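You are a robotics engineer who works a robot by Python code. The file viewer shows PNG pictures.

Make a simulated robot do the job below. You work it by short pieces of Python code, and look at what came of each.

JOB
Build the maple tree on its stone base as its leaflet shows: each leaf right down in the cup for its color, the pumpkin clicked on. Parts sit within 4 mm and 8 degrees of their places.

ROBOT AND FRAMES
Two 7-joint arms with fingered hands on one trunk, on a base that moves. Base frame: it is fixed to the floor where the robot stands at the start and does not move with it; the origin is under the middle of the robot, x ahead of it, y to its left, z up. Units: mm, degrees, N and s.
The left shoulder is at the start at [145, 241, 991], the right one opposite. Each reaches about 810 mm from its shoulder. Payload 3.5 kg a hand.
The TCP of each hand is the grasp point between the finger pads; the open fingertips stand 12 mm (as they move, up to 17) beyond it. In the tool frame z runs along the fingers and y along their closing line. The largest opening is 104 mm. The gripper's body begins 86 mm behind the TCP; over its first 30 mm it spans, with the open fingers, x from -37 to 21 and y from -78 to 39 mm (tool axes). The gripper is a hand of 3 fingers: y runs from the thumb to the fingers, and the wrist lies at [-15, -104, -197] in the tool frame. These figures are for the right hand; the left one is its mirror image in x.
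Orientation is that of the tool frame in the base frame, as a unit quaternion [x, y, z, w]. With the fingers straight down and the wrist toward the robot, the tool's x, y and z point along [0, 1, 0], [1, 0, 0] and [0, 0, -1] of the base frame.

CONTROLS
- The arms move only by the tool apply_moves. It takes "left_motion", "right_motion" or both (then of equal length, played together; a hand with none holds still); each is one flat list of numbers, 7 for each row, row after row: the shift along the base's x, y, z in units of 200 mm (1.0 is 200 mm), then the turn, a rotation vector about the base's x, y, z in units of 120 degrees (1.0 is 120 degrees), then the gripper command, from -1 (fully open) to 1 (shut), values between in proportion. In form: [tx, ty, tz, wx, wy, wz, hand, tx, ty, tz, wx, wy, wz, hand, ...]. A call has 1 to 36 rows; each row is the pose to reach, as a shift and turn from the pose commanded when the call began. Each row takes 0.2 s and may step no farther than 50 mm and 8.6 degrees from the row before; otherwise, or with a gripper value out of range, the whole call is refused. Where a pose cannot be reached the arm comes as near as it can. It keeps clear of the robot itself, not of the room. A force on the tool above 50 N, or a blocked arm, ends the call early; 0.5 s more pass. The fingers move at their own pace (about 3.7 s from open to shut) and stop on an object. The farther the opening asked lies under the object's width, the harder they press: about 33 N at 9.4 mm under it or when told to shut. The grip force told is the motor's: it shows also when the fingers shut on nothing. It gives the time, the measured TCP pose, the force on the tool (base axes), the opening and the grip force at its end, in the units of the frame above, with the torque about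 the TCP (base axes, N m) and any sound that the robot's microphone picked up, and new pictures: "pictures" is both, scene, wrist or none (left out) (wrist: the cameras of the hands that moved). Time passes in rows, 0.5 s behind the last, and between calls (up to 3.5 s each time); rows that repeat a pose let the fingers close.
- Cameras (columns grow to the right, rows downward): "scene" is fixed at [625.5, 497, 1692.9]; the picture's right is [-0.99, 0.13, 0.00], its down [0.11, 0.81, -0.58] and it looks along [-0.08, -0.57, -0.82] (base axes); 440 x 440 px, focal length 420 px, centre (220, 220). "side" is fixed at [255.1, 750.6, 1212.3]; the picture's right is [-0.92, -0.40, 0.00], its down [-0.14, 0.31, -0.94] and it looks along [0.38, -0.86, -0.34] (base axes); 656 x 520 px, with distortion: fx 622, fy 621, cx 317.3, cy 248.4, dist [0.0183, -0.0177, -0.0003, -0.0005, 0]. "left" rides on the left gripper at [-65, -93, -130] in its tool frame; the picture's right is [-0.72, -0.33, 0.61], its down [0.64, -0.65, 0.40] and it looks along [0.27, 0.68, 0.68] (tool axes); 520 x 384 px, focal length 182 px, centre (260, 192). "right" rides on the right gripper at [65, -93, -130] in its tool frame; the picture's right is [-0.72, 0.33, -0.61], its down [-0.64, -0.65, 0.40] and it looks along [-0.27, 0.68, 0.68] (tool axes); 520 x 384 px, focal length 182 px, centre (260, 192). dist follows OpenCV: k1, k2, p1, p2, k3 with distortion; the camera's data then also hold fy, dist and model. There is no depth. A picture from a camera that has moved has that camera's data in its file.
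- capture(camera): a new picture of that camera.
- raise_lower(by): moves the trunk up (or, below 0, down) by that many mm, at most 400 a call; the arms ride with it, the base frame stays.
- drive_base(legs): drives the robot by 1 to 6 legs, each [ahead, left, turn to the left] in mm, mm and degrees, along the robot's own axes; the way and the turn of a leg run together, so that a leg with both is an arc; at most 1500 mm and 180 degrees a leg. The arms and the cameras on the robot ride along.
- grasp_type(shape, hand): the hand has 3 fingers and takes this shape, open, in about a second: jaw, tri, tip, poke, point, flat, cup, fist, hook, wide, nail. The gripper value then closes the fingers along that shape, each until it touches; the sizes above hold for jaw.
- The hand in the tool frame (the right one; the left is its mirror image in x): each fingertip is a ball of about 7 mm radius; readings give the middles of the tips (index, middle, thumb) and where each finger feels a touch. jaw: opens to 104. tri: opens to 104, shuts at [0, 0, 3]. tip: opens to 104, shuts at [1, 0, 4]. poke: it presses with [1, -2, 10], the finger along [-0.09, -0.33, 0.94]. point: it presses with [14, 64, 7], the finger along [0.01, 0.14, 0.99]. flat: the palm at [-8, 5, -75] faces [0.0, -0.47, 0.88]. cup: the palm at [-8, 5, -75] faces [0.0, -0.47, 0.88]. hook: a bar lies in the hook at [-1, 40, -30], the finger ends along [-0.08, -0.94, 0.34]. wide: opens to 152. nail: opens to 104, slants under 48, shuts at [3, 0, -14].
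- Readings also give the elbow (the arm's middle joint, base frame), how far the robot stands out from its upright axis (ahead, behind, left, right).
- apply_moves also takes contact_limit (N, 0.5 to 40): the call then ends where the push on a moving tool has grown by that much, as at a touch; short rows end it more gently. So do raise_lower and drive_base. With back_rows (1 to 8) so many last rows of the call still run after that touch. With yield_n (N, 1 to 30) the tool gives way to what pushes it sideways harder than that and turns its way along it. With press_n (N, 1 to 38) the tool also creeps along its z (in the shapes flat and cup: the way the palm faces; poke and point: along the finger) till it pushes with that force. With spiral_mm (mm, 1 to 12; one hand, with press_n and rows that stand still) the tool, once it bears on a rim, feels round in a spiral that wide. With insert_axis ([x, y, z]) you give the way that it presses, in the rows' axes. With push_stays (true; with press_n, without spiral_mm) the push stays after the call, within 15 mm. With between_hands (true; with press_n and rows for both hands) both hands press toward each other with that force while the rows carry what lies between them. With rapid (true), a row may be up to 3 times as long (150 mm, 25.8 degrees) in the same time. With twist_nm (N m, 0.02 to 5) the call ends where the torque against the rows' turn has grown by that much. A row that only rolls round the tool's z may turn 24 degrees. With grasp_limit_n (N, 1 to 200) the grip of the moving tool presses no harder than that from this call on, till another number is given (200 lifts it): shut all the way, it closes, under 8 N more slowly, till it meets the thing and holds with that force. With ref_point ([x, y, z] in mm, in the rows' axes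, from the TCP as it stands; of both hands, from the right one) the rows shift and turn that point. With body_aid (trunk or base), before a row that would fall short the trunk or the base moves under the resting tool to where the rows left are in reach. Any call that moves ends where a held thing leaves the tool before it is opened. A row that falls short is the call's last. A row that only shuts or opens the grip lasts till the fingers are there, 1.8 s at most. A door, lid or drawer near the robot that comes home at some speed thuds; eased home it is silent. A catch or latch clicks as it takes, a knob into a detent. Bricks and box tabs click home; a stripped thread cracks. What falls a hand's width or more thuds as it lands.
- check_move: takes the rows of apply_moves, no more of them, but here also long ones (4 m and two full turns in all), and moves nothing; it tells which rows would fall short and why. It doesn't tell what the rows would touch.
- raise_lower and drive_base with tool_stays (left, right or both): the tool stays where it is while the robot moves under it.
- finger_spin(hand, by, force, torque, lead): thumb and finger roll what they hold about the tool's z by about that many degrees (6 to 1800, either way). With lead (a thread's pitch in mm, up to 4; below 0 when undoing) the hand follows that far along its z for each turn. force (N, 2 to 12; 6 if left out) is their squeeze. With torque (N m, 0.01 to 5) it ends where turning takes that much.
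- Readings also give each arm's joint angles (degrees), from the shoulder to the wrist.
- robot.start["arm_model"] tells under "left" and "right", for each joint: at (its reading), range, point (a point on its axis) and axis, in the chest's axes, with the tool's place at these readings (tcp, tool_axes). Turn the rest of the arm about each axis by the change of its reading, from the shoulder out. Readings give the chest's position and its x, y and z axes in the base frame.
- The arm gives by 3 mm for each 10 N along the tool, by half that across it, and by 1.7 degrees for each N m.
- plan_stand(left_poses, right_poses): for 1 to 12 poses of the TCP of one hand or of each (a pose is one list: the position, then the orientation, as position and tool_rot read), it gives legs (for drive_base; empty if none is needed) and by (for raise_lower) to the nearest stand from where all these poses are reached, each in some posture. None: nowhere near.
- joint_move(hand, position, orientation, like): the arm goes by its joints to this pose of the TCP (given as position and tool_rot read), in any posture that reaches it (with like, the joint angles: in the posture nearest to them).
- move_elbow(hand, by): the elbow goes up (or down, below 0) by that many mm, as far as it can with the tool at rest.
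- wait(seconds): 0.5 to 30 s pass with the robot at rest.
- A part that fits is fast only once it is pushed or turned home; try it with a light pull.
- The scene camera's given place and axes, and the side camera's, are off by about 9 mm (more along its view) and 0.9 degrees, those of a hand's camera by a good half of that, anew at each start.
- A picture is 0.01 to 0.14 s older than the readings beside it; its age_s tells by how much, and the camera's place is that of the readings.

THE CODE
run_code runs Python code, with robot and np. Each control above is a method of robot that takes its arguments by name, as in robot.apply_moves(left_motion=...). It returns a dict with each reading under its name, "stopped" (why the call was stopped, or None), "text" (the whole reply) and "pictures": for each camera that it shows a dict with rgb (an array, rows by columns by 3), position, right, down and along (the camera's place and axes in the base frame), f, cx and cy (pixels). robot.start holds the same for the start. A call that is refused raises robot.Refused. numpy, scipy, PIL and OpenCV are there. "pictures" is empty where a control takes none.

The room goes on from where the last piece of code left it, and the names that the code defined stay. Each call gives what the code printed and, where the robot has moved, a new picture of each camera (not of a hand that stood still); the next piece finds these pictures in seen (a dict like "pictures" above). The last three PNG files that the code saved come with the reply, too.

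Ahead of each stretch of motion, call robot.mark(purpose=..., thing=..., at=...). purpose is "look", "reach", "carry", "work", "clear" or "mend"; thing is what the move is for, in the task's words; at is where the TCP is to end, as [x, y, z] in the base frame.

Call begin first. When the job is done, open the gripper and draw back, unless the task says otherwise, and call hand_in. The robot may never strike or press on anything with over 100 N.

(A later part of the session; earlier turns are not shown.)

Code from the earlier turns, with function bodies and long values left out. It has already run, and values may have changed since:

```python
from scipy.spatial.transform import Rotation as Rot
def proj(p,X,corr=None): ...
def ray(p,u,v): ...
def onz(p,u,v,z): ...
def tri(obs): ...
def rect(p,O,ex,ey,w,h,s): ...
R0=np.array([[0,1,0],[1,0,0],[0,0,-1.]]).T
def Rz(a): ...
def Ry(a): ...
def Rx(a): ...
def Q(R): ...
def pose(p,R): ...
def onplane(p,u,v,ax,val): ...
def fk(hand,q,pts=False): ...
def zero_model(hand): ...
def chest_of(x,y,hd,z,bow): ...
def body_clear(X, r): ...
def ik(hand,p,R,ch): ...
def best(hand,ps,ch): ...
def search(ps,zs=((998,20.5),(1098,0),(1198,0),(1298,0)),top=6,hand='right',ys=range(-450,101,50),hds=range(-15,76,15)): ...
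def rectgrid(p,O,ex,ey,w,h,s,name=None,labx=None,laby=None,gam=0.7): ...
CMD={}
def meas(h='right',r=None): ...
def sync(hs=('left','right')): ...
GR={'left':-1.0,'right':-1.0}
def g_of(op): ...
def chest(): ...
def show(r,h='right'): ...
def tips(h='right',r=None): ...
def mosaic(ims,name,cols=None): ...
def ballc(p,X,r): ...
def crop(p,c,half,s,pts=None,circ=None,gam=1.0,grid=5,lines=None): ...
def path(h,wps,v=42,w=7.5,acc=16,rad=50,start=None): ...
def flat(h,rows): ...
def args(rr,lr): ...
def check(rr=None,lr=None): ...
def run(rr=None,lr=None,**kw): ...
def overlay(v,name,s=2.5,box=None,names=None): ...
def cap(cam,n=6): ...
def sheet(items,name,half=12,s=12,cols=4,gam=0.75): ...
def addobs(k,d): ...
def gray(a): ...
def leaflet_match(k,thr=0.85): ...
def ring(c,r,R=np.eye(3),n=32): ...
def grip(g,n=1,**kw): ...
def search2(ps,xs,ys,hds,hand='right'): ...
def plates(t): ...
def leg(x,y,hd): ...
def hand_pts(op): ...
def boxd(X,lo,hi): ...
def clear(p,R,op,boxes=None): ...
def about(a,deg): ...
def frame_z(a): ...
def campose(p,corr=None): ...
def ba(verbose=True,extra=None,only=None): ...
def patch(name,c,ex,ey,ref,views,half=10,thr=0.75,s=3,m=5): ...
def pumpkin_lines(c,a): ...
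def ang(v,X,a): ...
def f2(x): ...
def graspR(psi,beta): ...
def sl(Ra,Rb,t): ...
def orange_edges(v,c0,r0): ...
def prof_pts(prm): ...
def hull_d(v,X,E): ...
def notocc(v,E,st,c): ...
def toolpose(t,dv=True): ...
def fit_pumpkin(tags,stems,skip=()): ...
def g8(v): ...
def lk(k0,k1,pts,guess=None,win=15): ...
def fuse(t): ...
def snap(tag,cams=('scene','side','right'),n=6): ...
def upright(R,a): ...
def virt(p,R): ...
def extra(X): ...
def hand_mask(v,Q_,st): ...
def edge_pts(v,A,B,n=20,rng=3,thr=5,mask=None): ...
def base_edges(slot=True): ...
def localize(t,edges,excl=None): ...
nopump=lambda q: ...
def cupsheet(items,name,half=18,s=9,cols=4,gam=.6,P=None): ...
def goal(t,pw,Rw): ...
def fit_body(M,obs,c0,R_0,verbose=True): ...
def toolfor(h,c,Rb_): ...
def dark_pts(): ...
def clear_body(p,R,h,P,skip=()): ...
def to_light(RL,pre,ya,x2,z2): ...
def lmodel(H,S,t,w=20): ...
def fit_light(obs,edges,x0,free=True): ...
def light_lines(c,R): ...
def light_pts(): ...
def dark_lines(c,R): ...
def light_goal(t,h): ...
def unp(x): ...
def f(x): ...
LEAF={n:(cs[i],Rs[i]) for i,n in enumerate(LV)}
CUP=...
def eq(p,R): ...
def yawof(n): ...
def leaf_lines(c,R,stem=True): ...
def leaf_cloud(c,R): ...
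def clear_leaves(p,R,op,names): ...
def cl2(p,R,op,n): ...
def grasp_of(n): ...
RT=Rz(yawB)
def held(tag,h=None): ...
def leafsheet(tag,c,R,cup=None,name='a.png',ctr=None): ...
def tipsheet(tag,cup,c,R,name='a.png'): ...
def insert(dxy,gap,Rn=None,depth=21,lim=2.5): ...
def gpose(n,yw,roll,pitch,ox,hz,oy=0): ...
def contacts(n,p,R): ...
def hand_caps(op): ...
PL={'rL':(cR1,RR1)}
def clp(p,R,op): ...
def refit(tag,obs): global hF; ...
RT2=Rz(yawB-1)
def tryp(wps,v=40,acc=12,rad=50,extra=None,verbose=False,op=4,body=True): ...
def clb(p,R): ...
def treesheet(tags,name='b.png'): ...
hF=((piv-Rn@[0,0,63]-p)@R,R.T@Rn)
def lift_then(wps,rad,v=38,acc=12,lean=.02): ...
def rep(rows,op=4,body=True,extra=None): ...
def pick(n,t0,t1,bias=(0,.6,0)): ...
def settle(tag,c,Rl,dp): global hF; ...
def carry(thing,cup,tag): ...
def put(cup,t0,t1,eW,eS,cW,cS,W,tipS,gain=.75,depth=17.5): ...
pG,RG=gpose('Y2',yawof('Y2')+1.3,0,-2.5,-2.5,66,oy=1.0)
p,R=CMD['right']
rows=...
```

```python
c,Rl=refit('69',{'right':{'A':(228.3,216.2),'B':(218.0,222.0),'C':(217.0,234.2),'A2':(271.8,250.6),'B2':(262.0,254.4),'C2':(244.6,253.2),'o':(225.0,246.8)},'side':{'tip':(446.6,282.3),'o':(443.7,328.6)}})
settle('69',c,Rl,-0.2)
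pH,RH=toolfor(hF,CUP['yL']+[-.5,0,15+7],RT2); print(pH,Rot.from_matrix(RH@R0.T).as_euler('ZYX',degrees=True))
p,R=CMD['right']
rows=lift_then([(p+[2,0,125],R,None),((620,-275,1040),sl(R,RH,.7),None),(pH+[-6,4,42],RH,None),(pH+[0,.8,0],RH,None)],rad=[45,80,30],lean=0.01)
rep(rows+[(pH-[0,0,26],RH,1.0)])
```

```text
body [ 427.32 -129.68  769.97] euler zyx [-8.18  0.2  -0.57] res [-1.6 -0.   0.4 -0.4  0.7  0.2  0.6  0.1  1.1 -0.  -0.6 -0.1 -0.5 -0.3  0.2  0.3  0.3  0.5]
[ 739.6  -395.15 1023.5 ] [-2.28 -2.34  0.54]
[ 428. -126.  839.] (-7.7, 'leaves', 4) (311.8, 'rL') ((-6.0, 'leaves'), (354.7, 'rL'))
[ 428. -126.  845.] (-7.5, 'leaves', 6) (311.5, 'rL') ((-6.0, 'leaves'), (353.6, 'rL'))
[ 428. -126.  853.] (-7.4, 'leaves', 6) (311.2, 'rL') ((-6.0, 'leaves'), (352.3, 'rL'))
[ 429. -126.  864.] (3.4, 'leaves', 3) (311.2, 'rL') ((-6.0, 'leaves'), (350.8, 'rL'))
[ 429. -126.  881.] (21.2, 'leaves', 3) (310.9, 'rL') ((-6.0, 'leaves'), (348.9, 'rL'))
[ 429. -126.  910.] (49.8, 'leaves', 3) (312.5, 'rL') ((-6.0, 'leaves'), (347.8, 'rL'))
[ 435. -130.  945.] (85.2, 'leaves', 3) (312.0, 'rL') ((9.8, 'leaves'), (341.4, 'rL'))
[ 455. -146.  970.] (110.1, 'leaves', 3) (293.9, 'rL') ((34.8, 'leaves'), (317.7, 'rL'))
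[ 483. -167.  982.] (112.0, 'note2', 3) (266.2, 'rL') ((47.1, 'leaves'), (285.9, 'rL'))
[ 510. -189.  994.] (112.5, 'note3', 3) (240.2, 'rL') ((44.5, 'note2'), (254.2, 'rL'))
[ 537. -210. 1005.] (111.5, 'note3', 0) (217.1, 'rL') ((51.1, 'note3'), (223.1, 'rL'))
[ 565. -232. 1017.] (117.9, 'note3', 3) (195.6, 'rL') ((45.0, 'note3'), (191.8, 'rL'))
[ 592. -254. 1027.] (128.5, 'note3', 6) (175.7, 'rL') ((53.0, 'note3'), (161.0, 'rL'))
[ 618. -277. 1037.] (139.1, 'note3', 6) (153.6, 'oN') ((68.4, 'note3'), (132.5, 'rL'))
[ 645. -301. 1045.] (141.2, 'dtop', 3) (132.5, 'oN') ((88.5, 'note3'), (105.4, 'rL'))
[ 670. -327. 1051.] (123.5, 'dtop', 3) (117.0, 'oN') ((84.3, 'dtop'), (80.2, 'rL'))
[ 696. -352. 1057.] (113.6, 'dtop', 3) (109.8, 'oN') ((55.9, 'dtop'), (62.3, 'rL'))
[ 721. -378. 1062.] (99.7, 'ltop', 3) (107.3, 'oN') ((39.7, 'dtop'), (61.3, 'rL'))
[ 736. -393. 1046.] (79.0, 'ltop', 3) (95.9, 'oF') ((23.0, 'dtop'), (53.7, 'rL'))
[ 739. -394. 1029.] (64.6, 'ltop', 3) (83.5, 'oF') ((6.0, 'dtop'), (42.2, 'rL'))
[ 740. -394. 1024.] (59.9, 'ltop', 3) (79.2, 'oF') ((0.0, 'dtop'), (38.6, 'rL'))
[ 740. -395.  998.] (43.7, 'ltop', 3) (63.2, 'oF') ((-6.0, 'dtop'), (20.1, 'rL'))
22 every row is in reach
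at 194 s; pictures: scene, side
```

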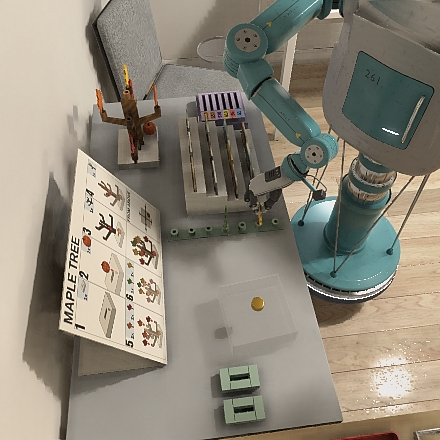

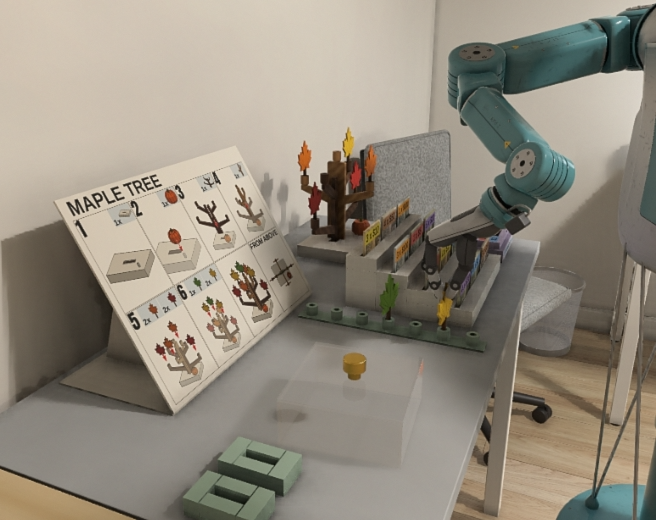

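```python
carry('second yellow leaf','yL','70')
```

```text
t 198.4 stopped None 
  right [ 738.8 -395.1 1022.5] rot [ 0.97 -2.43 -2.35] F [0.3, -0.1, -0.4] M [0.02, -0.02, -0.01] open 0.1 grip 7.7
  q [116.0, 64.9, -111.0, 92.6, 60.4, -69.2, 72.4] elbow [466.3, -640.2, 1236.7] tips [[5.8, 7.3, 5.0], [-11.4, 8.1, 4.6], [0.1, -5.9, 2.8]]
   right_touch : [[6.4, 3.2, 4.1], [-10.8, 2.8, 3.7], [-0.2, -1.4, 3.8]]
   right joints allow a turn about the tool's z of : [90.0, -100.0]
  err right [-0.8  -0.75 -1.  ]
[-0.91  0.46  5.97] [-1.8  -0.09  0.29]
right cup [216.9 250.1] end [218.5 249.5]
side cup [324.4 173.7] end [324.7 170.9]
scene cup [128.7 118.7] end [128.6 117.1]
at 198 s; pictures: scene, right, side, a.png, b.png
```

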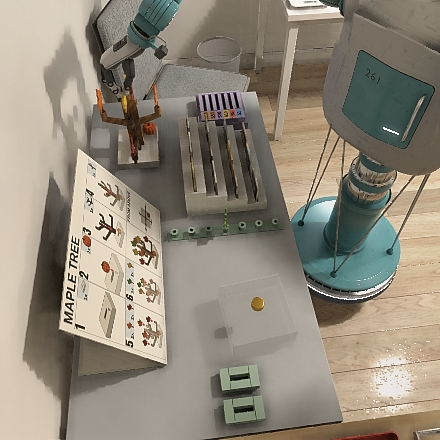

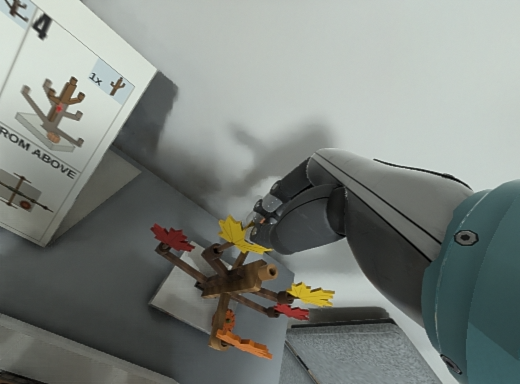

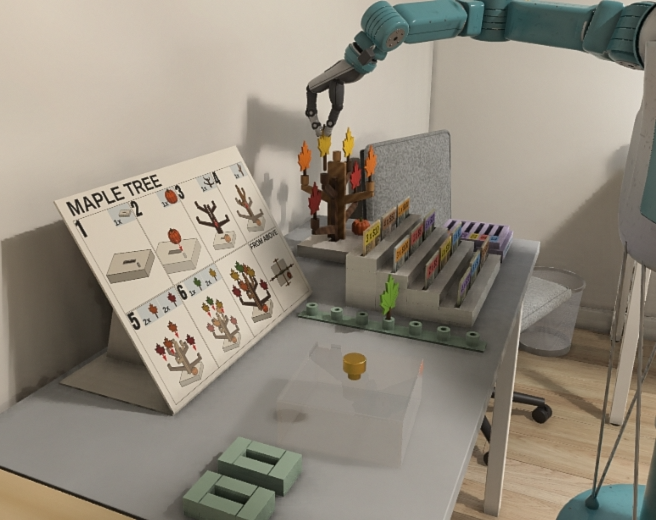

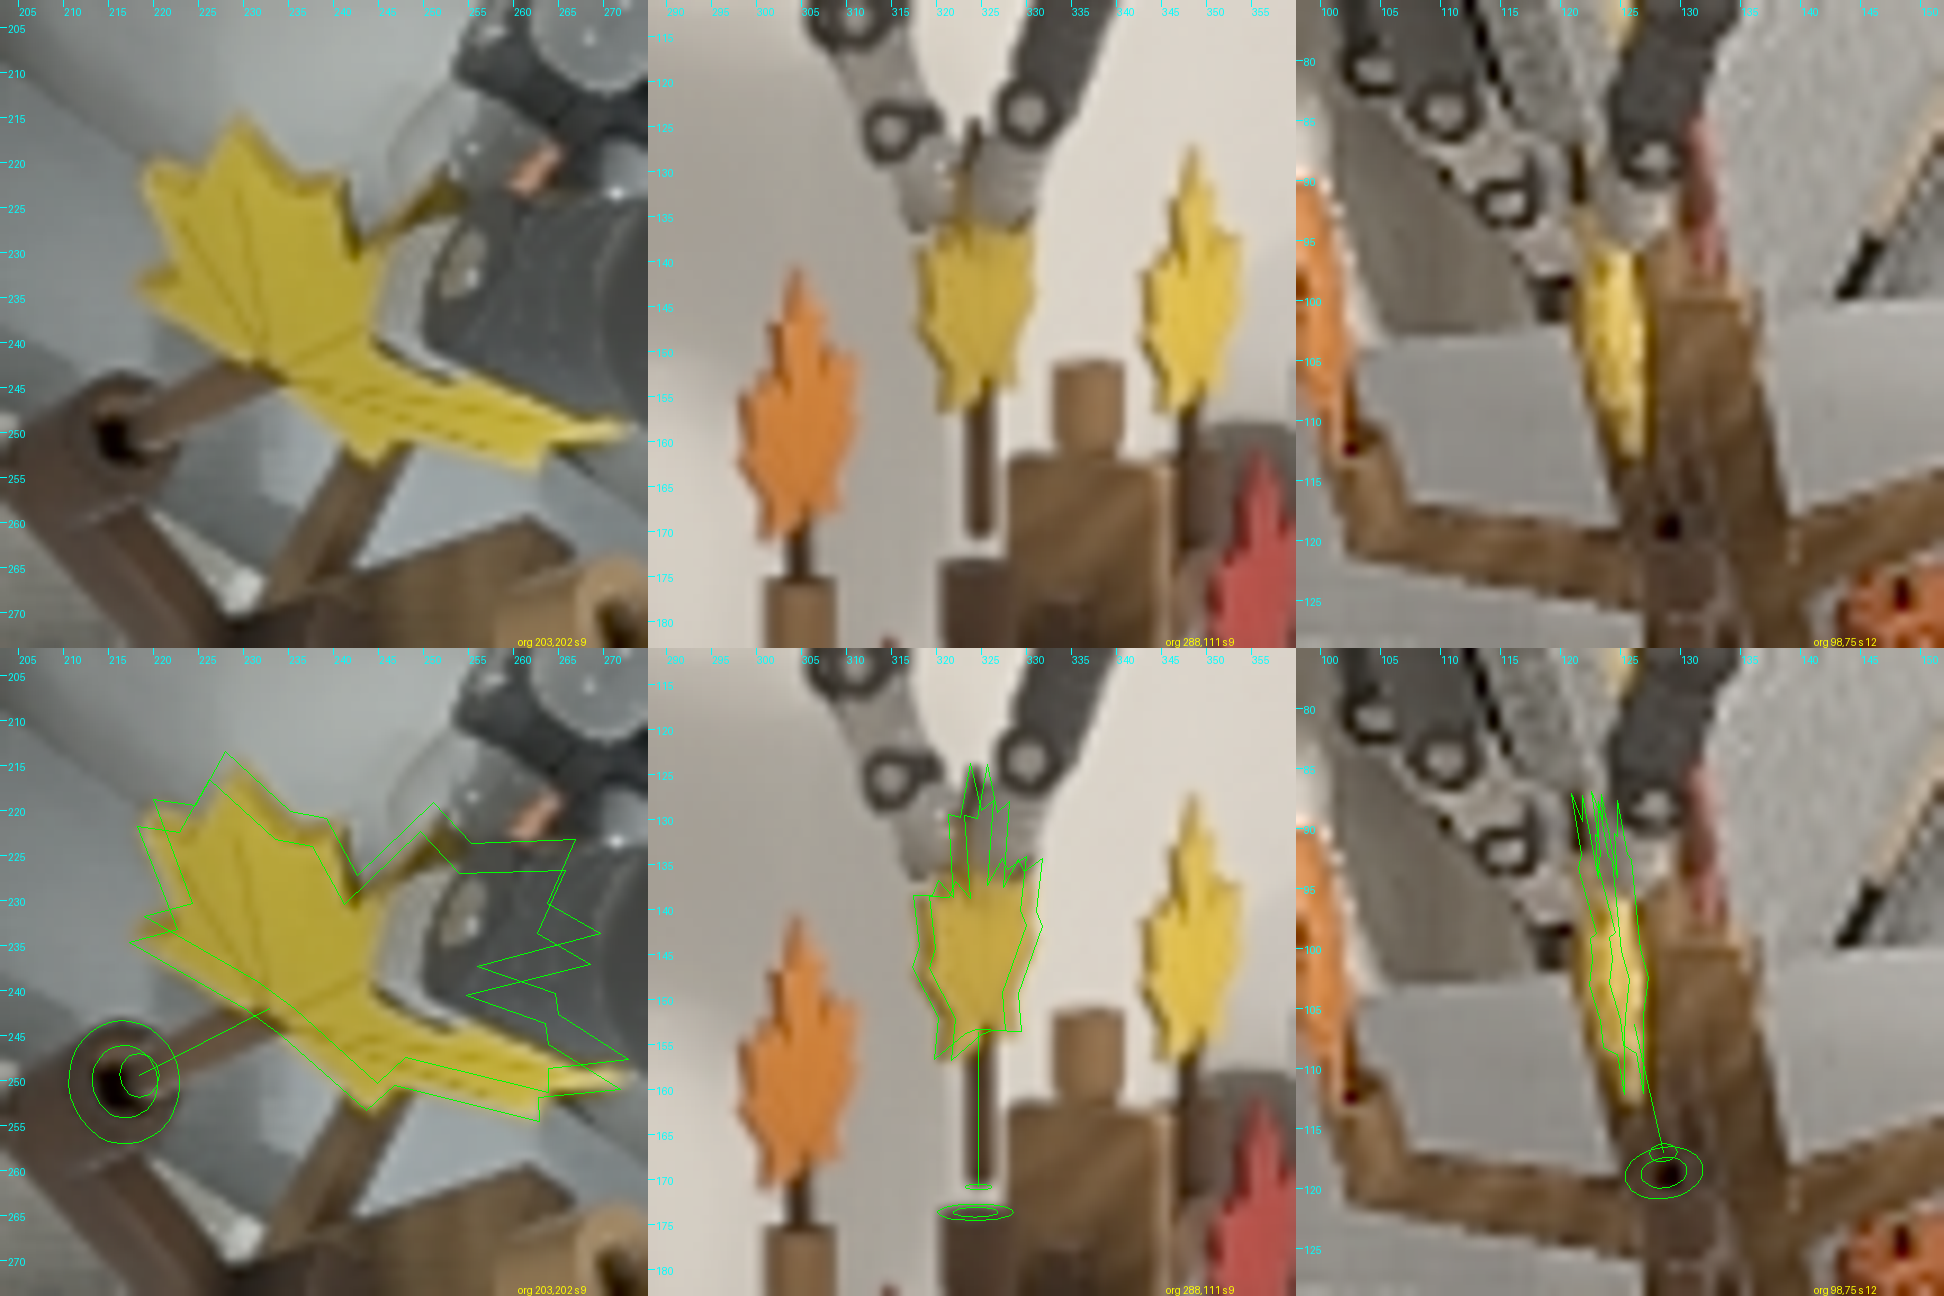

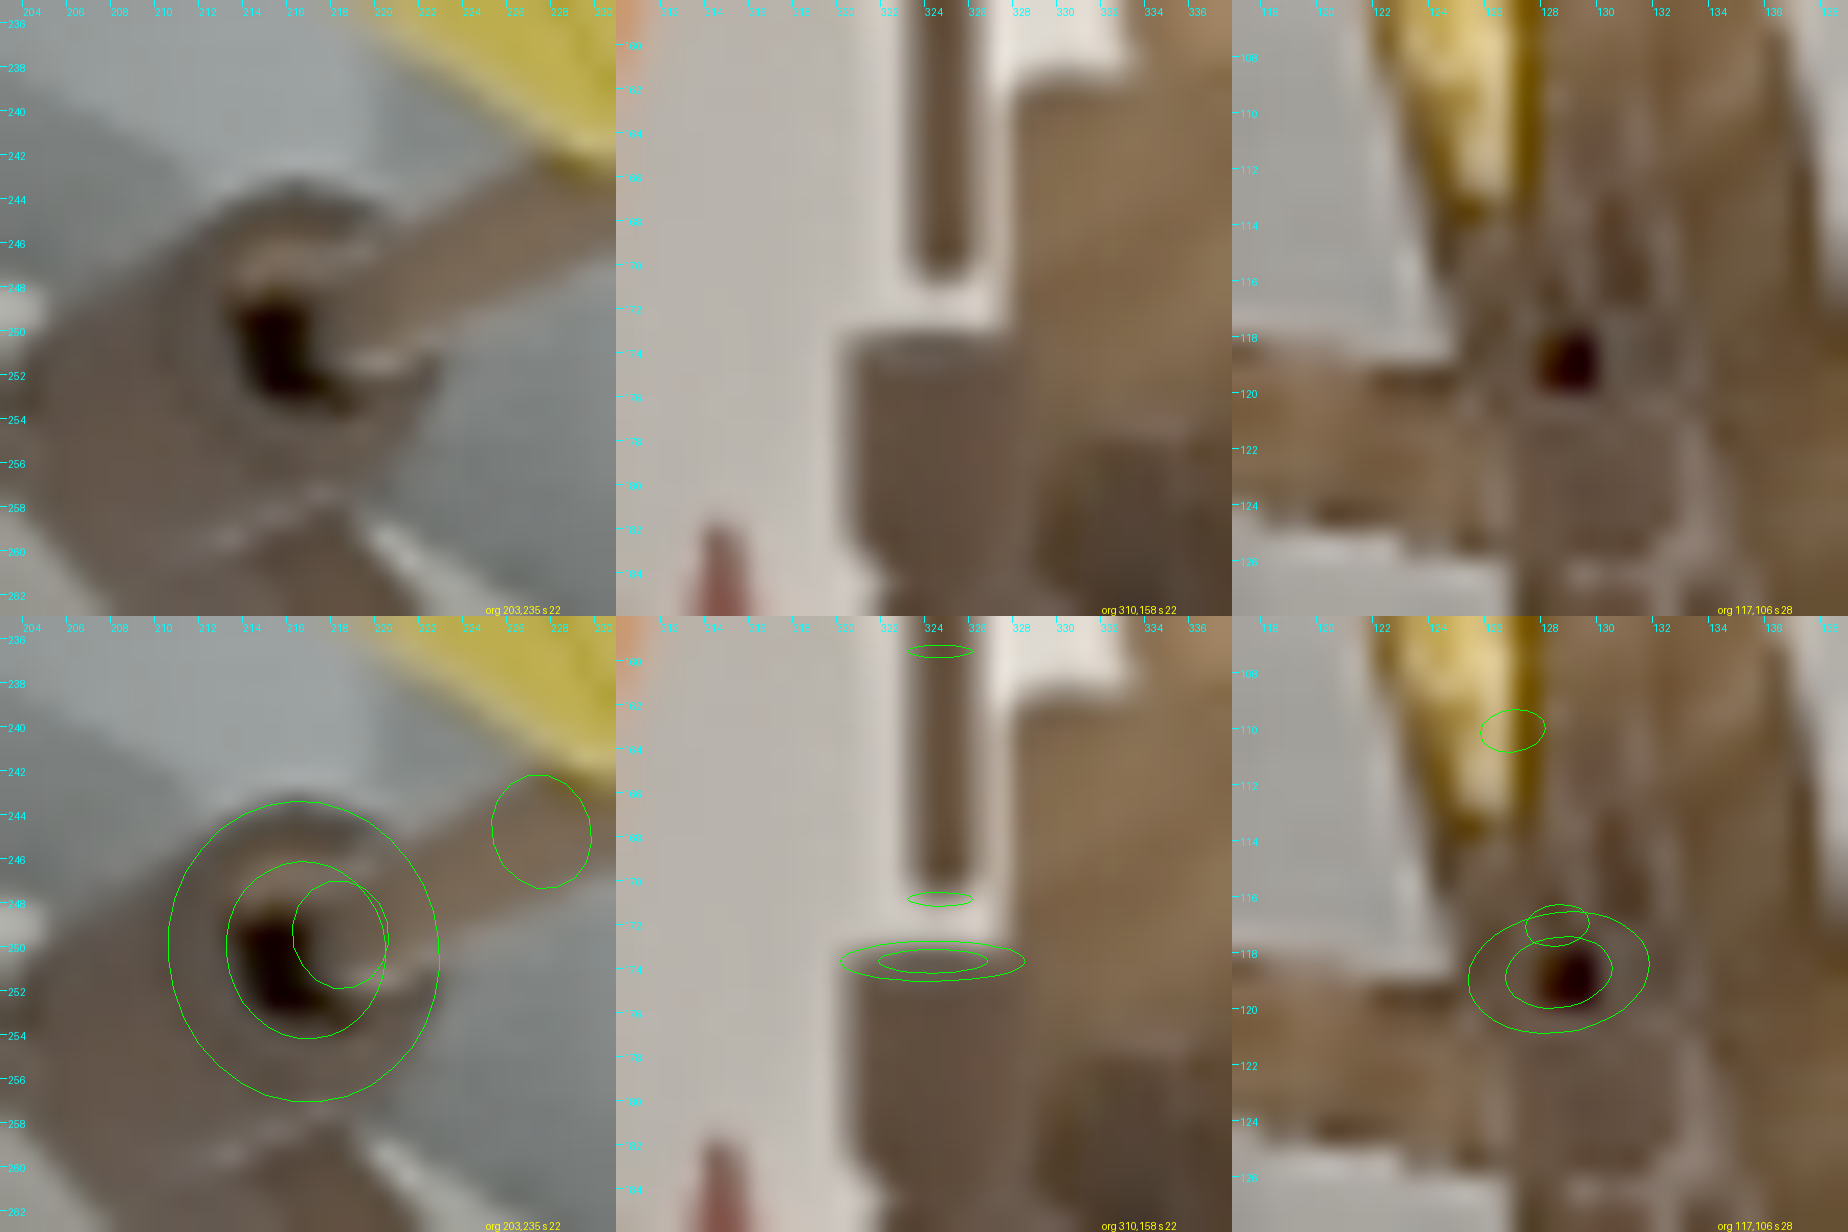

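```python
put('yL','70','71',(219.2,249.1),(324.8,170.5),(216.9,250.3),(324.6,173.7),{'A':(228.6,216.6),'B':(218.3,222.0),'C':(217.6,234.4),'A2':(272.2,250.6),'B2':(262.4,254.5),'C2':(244.8,253.6)},(324.3,123.8),depth=17.6)
```

```text
[ 739.07 -395.92  942.75] [ 739.4  -396.    936.07] [-0.33  0.08  6.68]
body [ 738.95 -395.93  957.25] euler zyx [-1.74 -0.13  0.37] res [-1.6 -0.1  0.4 -0.2  0.3  0.1  0.3  0.2  0.8 -0.1 -0.6 -0.5 -0.3  0.3  0.5  0.2 -0.1  0.2]
end tri [ 739.07 -395.92  942.75] fit [ 738.99 -395.84  942.25]
t 200.4 stopped None 
  right [ 739.4 -395.8  999.1] rot [ 0.89 -2.51 -2.35] F [-0.1, -0.2, 1.0] M [0.01, -0.02, -0.01] open 0.1 grip 7.8
  q [113.0, 64.9, -111.4, 92.8, 58.2, -66.9, 74.6] elbow [475.4, -639.1, 1226.9] tips [[4.4, 7.0, 3.7], [-10.4, 6.7, 2.7], [0.1, -5.9, 2.8]]
   right_touch : [[5.0, 2.5, 4.4], [-11.0, 2.3, 3.0], [0.6, -2.5, 2.2]]
   right joints allow a turn about the tool's z of : [90.0, -110.0]
  err right [-0.45 -1.39 -0.12]
[-0.17 -1.37 -2.88] [-1.74 -0.25  0.37]
at 200 s; pictures: scene, right, side, a.png, b.png
```

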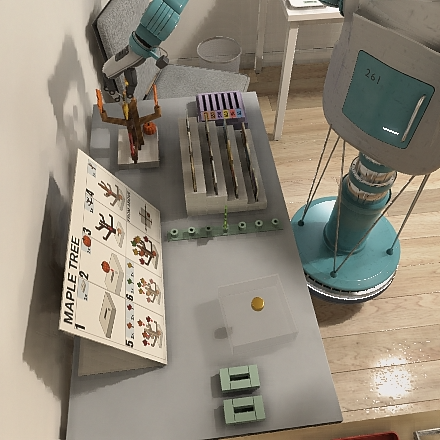

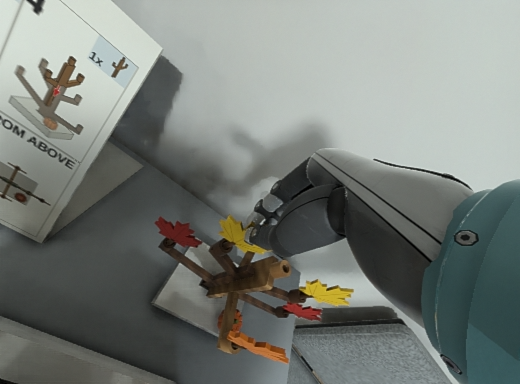

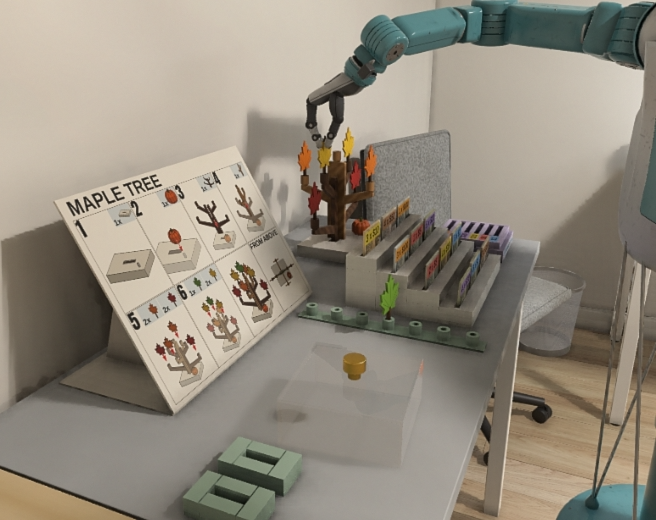

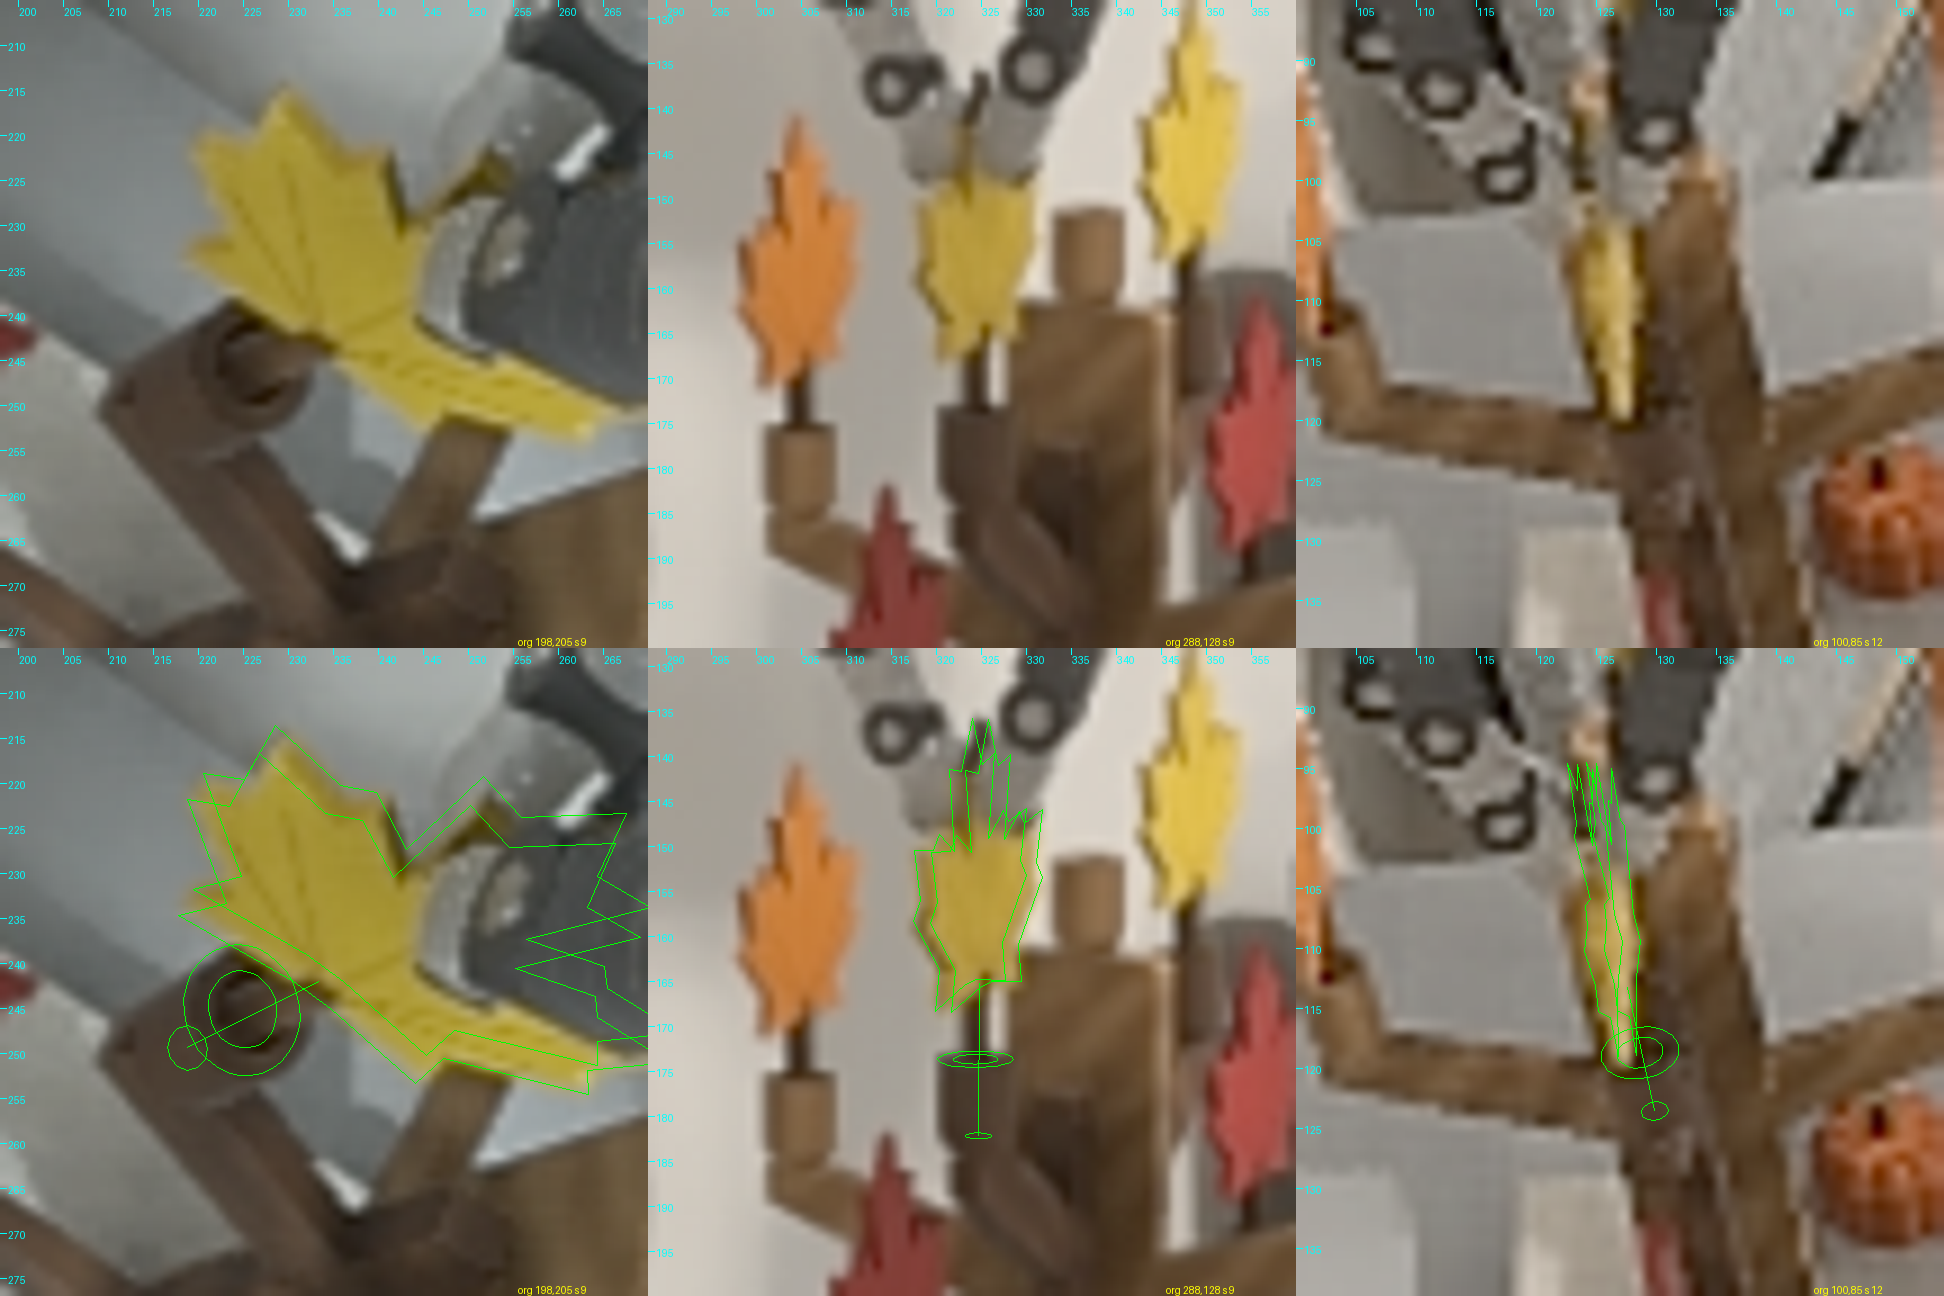

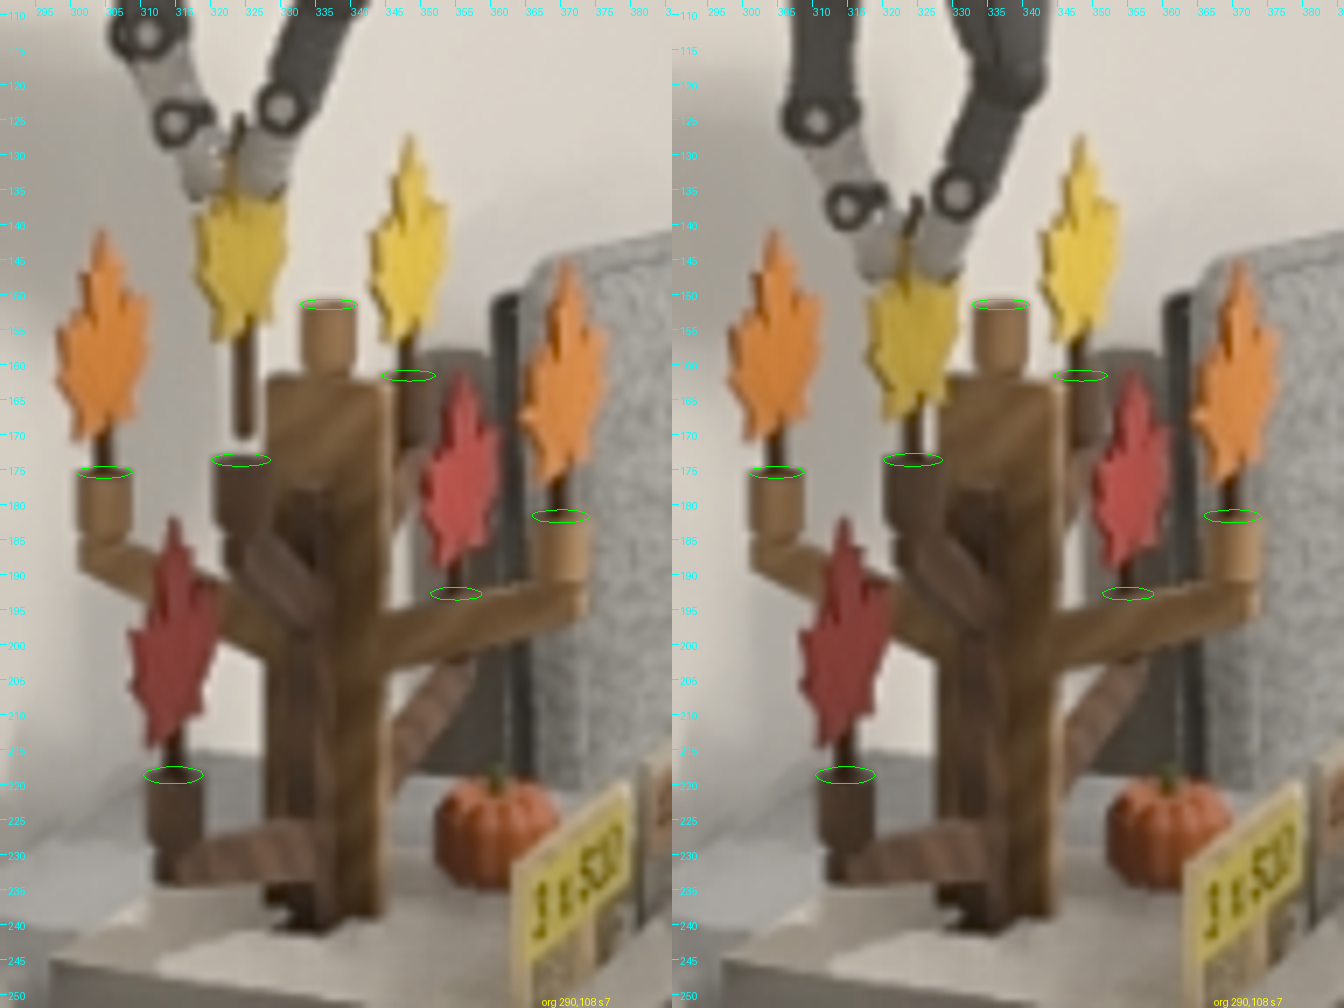

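```python
robot.mark(purpose='clear',thing='second yellow leaf',at=[float(x) for x in CMD['right'][0].round(0)])
r=grip(g_of(14),1); snap('72'); PL['yL']=(CUP['yL']+[0,0,-3.3],RT); leafsheet('72',*PL['yL'],'yL',ctr=CUP['yL']+[0,0,30])
pG,RG=gpose('G',yawof('G')+1.0,0,-2.5,-2.5,66,oy=1.0); print(pG,contacts('G',pG,RG),clear(pG,RG,13))
p,R=CMD['right']
rows=path('right',[(p+[0,0,60],R,None),((640,-270,1005),sl(R,RG,.5),None),(pG+[0,0,80],RG,None),(pG+[0,1.5,30],RG,None)],v=42,acc=12,rad=[20,70,35])
rep(rows,13,False,[(pG,RG,GR['right'])])
```

```text
t 201.6 stopped None 
  right [ 739.5 -395.8  999.3] rot [ 0.97 -2.43 -2.35] F [-0.4, 0.1, 0.8] M [-0.02, 0.0, -0.02] open 14.3 grip 0.0
  q [113.1, 65.0, -111.4, 92.8, 58.2, -66.9, 74.6] elbow [475.4, -639.1, 1226.9] tips [[4.6, 14.1, 2.9], [-10.8, 13.7, 4.2], [-0.5, -14.9, 3.3]]
   left_mean force : [-0.07, -0.06, 0.14]
   right_mean force : [-0.06, 0.31, 0.16]
   right joints allow a turn about the tool's z of : [90.0, -110.0]
  err right [-0.35 -1.39  0.08]
[ 518.07 -128.96  835.52] [2.1, 2.5, 6.5] [(-7.7, 'leaves', 4), (36.1, 'step3', 4), (39.5, 'step2', 3)]
[ 740. -394. 1005.] (48.2, 'ltop', 3) (4.5, 'yL') 
[ 740. -394. 1023.] (59.5, 'ltop', 3) (7.2, 'yL') 
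[ 738. -392. 1051.] (83.3, 'ltop', 3) (28.9, 'yL') 
[ 715. -363. 1046.] (97.5, 'ltop', 3) (29.4, 'yL') 
[ 691. -333. 1032.] (96.7, 'dtop', 3) (49.0, 'yL') 
[ 666. -303. 1019.] (110.1, 'dtop', 3) (71.5, 'yL') 
[ 642. -274. 1004.] (111.9, 'note3', 6) (95.8, 'yL') 
[ 618. -245.  989.] (90.5, 'note3', 6) (125.2, 'yL') 
[ 594. -217.  971.] (72.1, 'note3', 6) (153.7, 'rL') 
[ 570. -189.  954.] (54.7, 'note3', 3) (175.7, 'rL') 
[ 546. -161.  936.] (48.0, 'note3', 3) (203.2, 'rL') 
[ 524. -136.  915.] (55.2, 'leaves', 6) (230.0, 'rL') 
[ 518. -128.  889.] (29.0, 'leaves', 6) (236.9, 'rL') 
[ 518. -128.  872.] (11.6, 'leaves', 6) (236.7, 'rL') 
[ 518. -127.  866.] (5.4, 'leaves', 6) (236.8, 'rL') 
15 every row is in reach
at 202 s; pictures: scene, right, side, a.png
```

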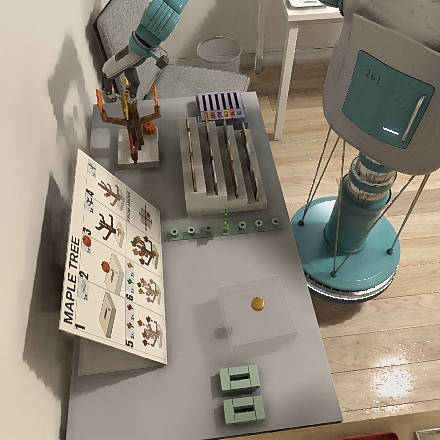

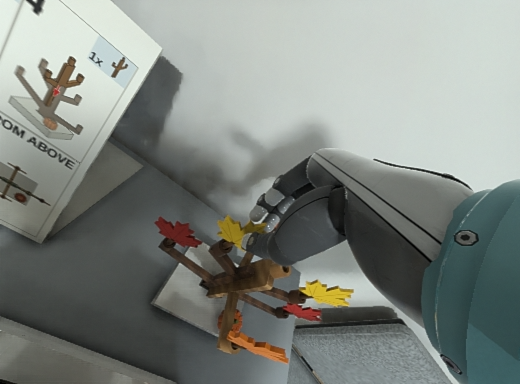

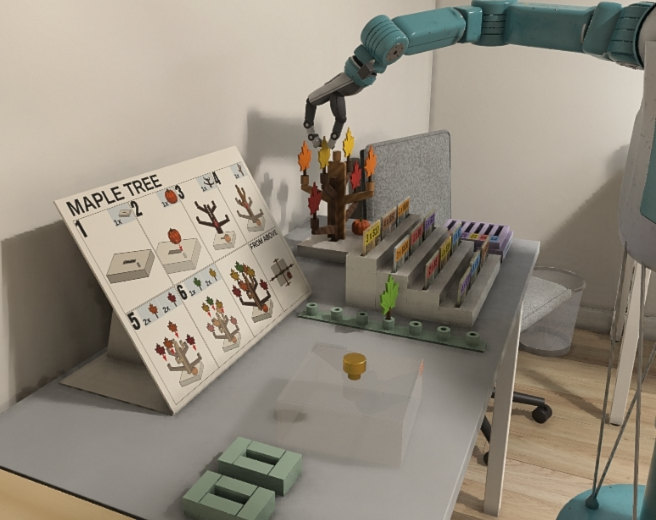

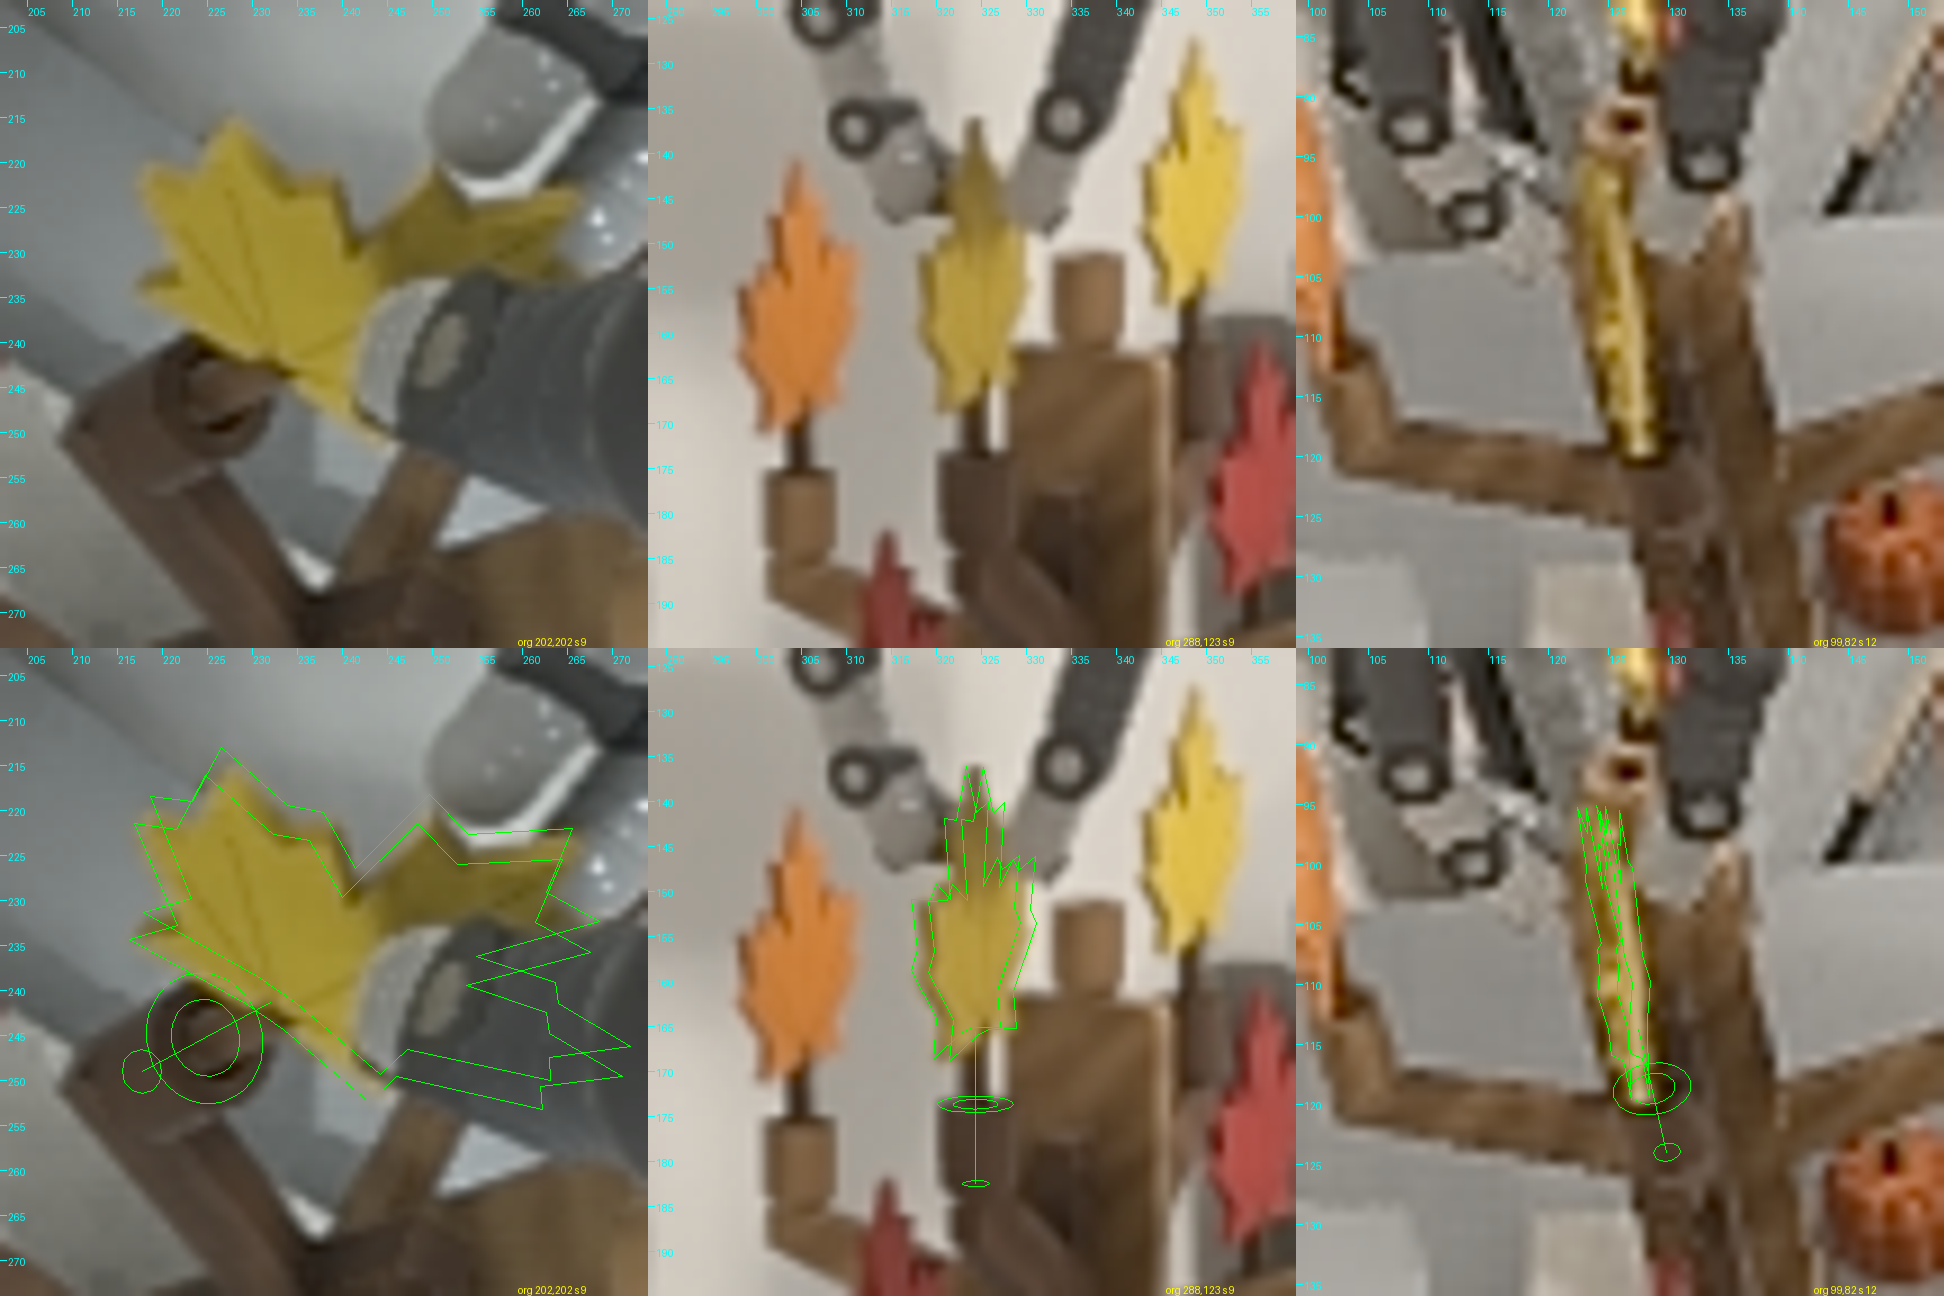

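```python
robot.mark(purpose='reach',thing='green leaf',at=[float(x) for x in pG.round(0)])
r=run(rows); snap('73'); print(toolpose('73')[0]-pG)
leafsheet('73',*LEAF['G'],ctr=LEAF['G'][0]+[0,0,48])
```

```text
t 205.0 stopped None 
  right [ 516.9 -129.   866. ] rot [ 0.08 -2.19 -9.17] F [-0.3, -0.3, 1.2] M [0.04, 0.01, 0.01] open 14.8 grip 0.0
  q [94.7, 14.0, -112.1, 88.2, 54.2, -89.1, 126.9] elbow [466.8, -375.9, 1168.6] tips [[4.6, 14.1, 2.9], [-10.8, 13.7, 4.2], [-0.5, -14.9, 3.3]]
   right joints allow a turn about the tool's z of : [70.0, -90.0]
  err right [-1.17 -1.54  0.48]
[-1.57  0.49 30.29]
at 205 s; pictures: scene, right, side, a.png
```

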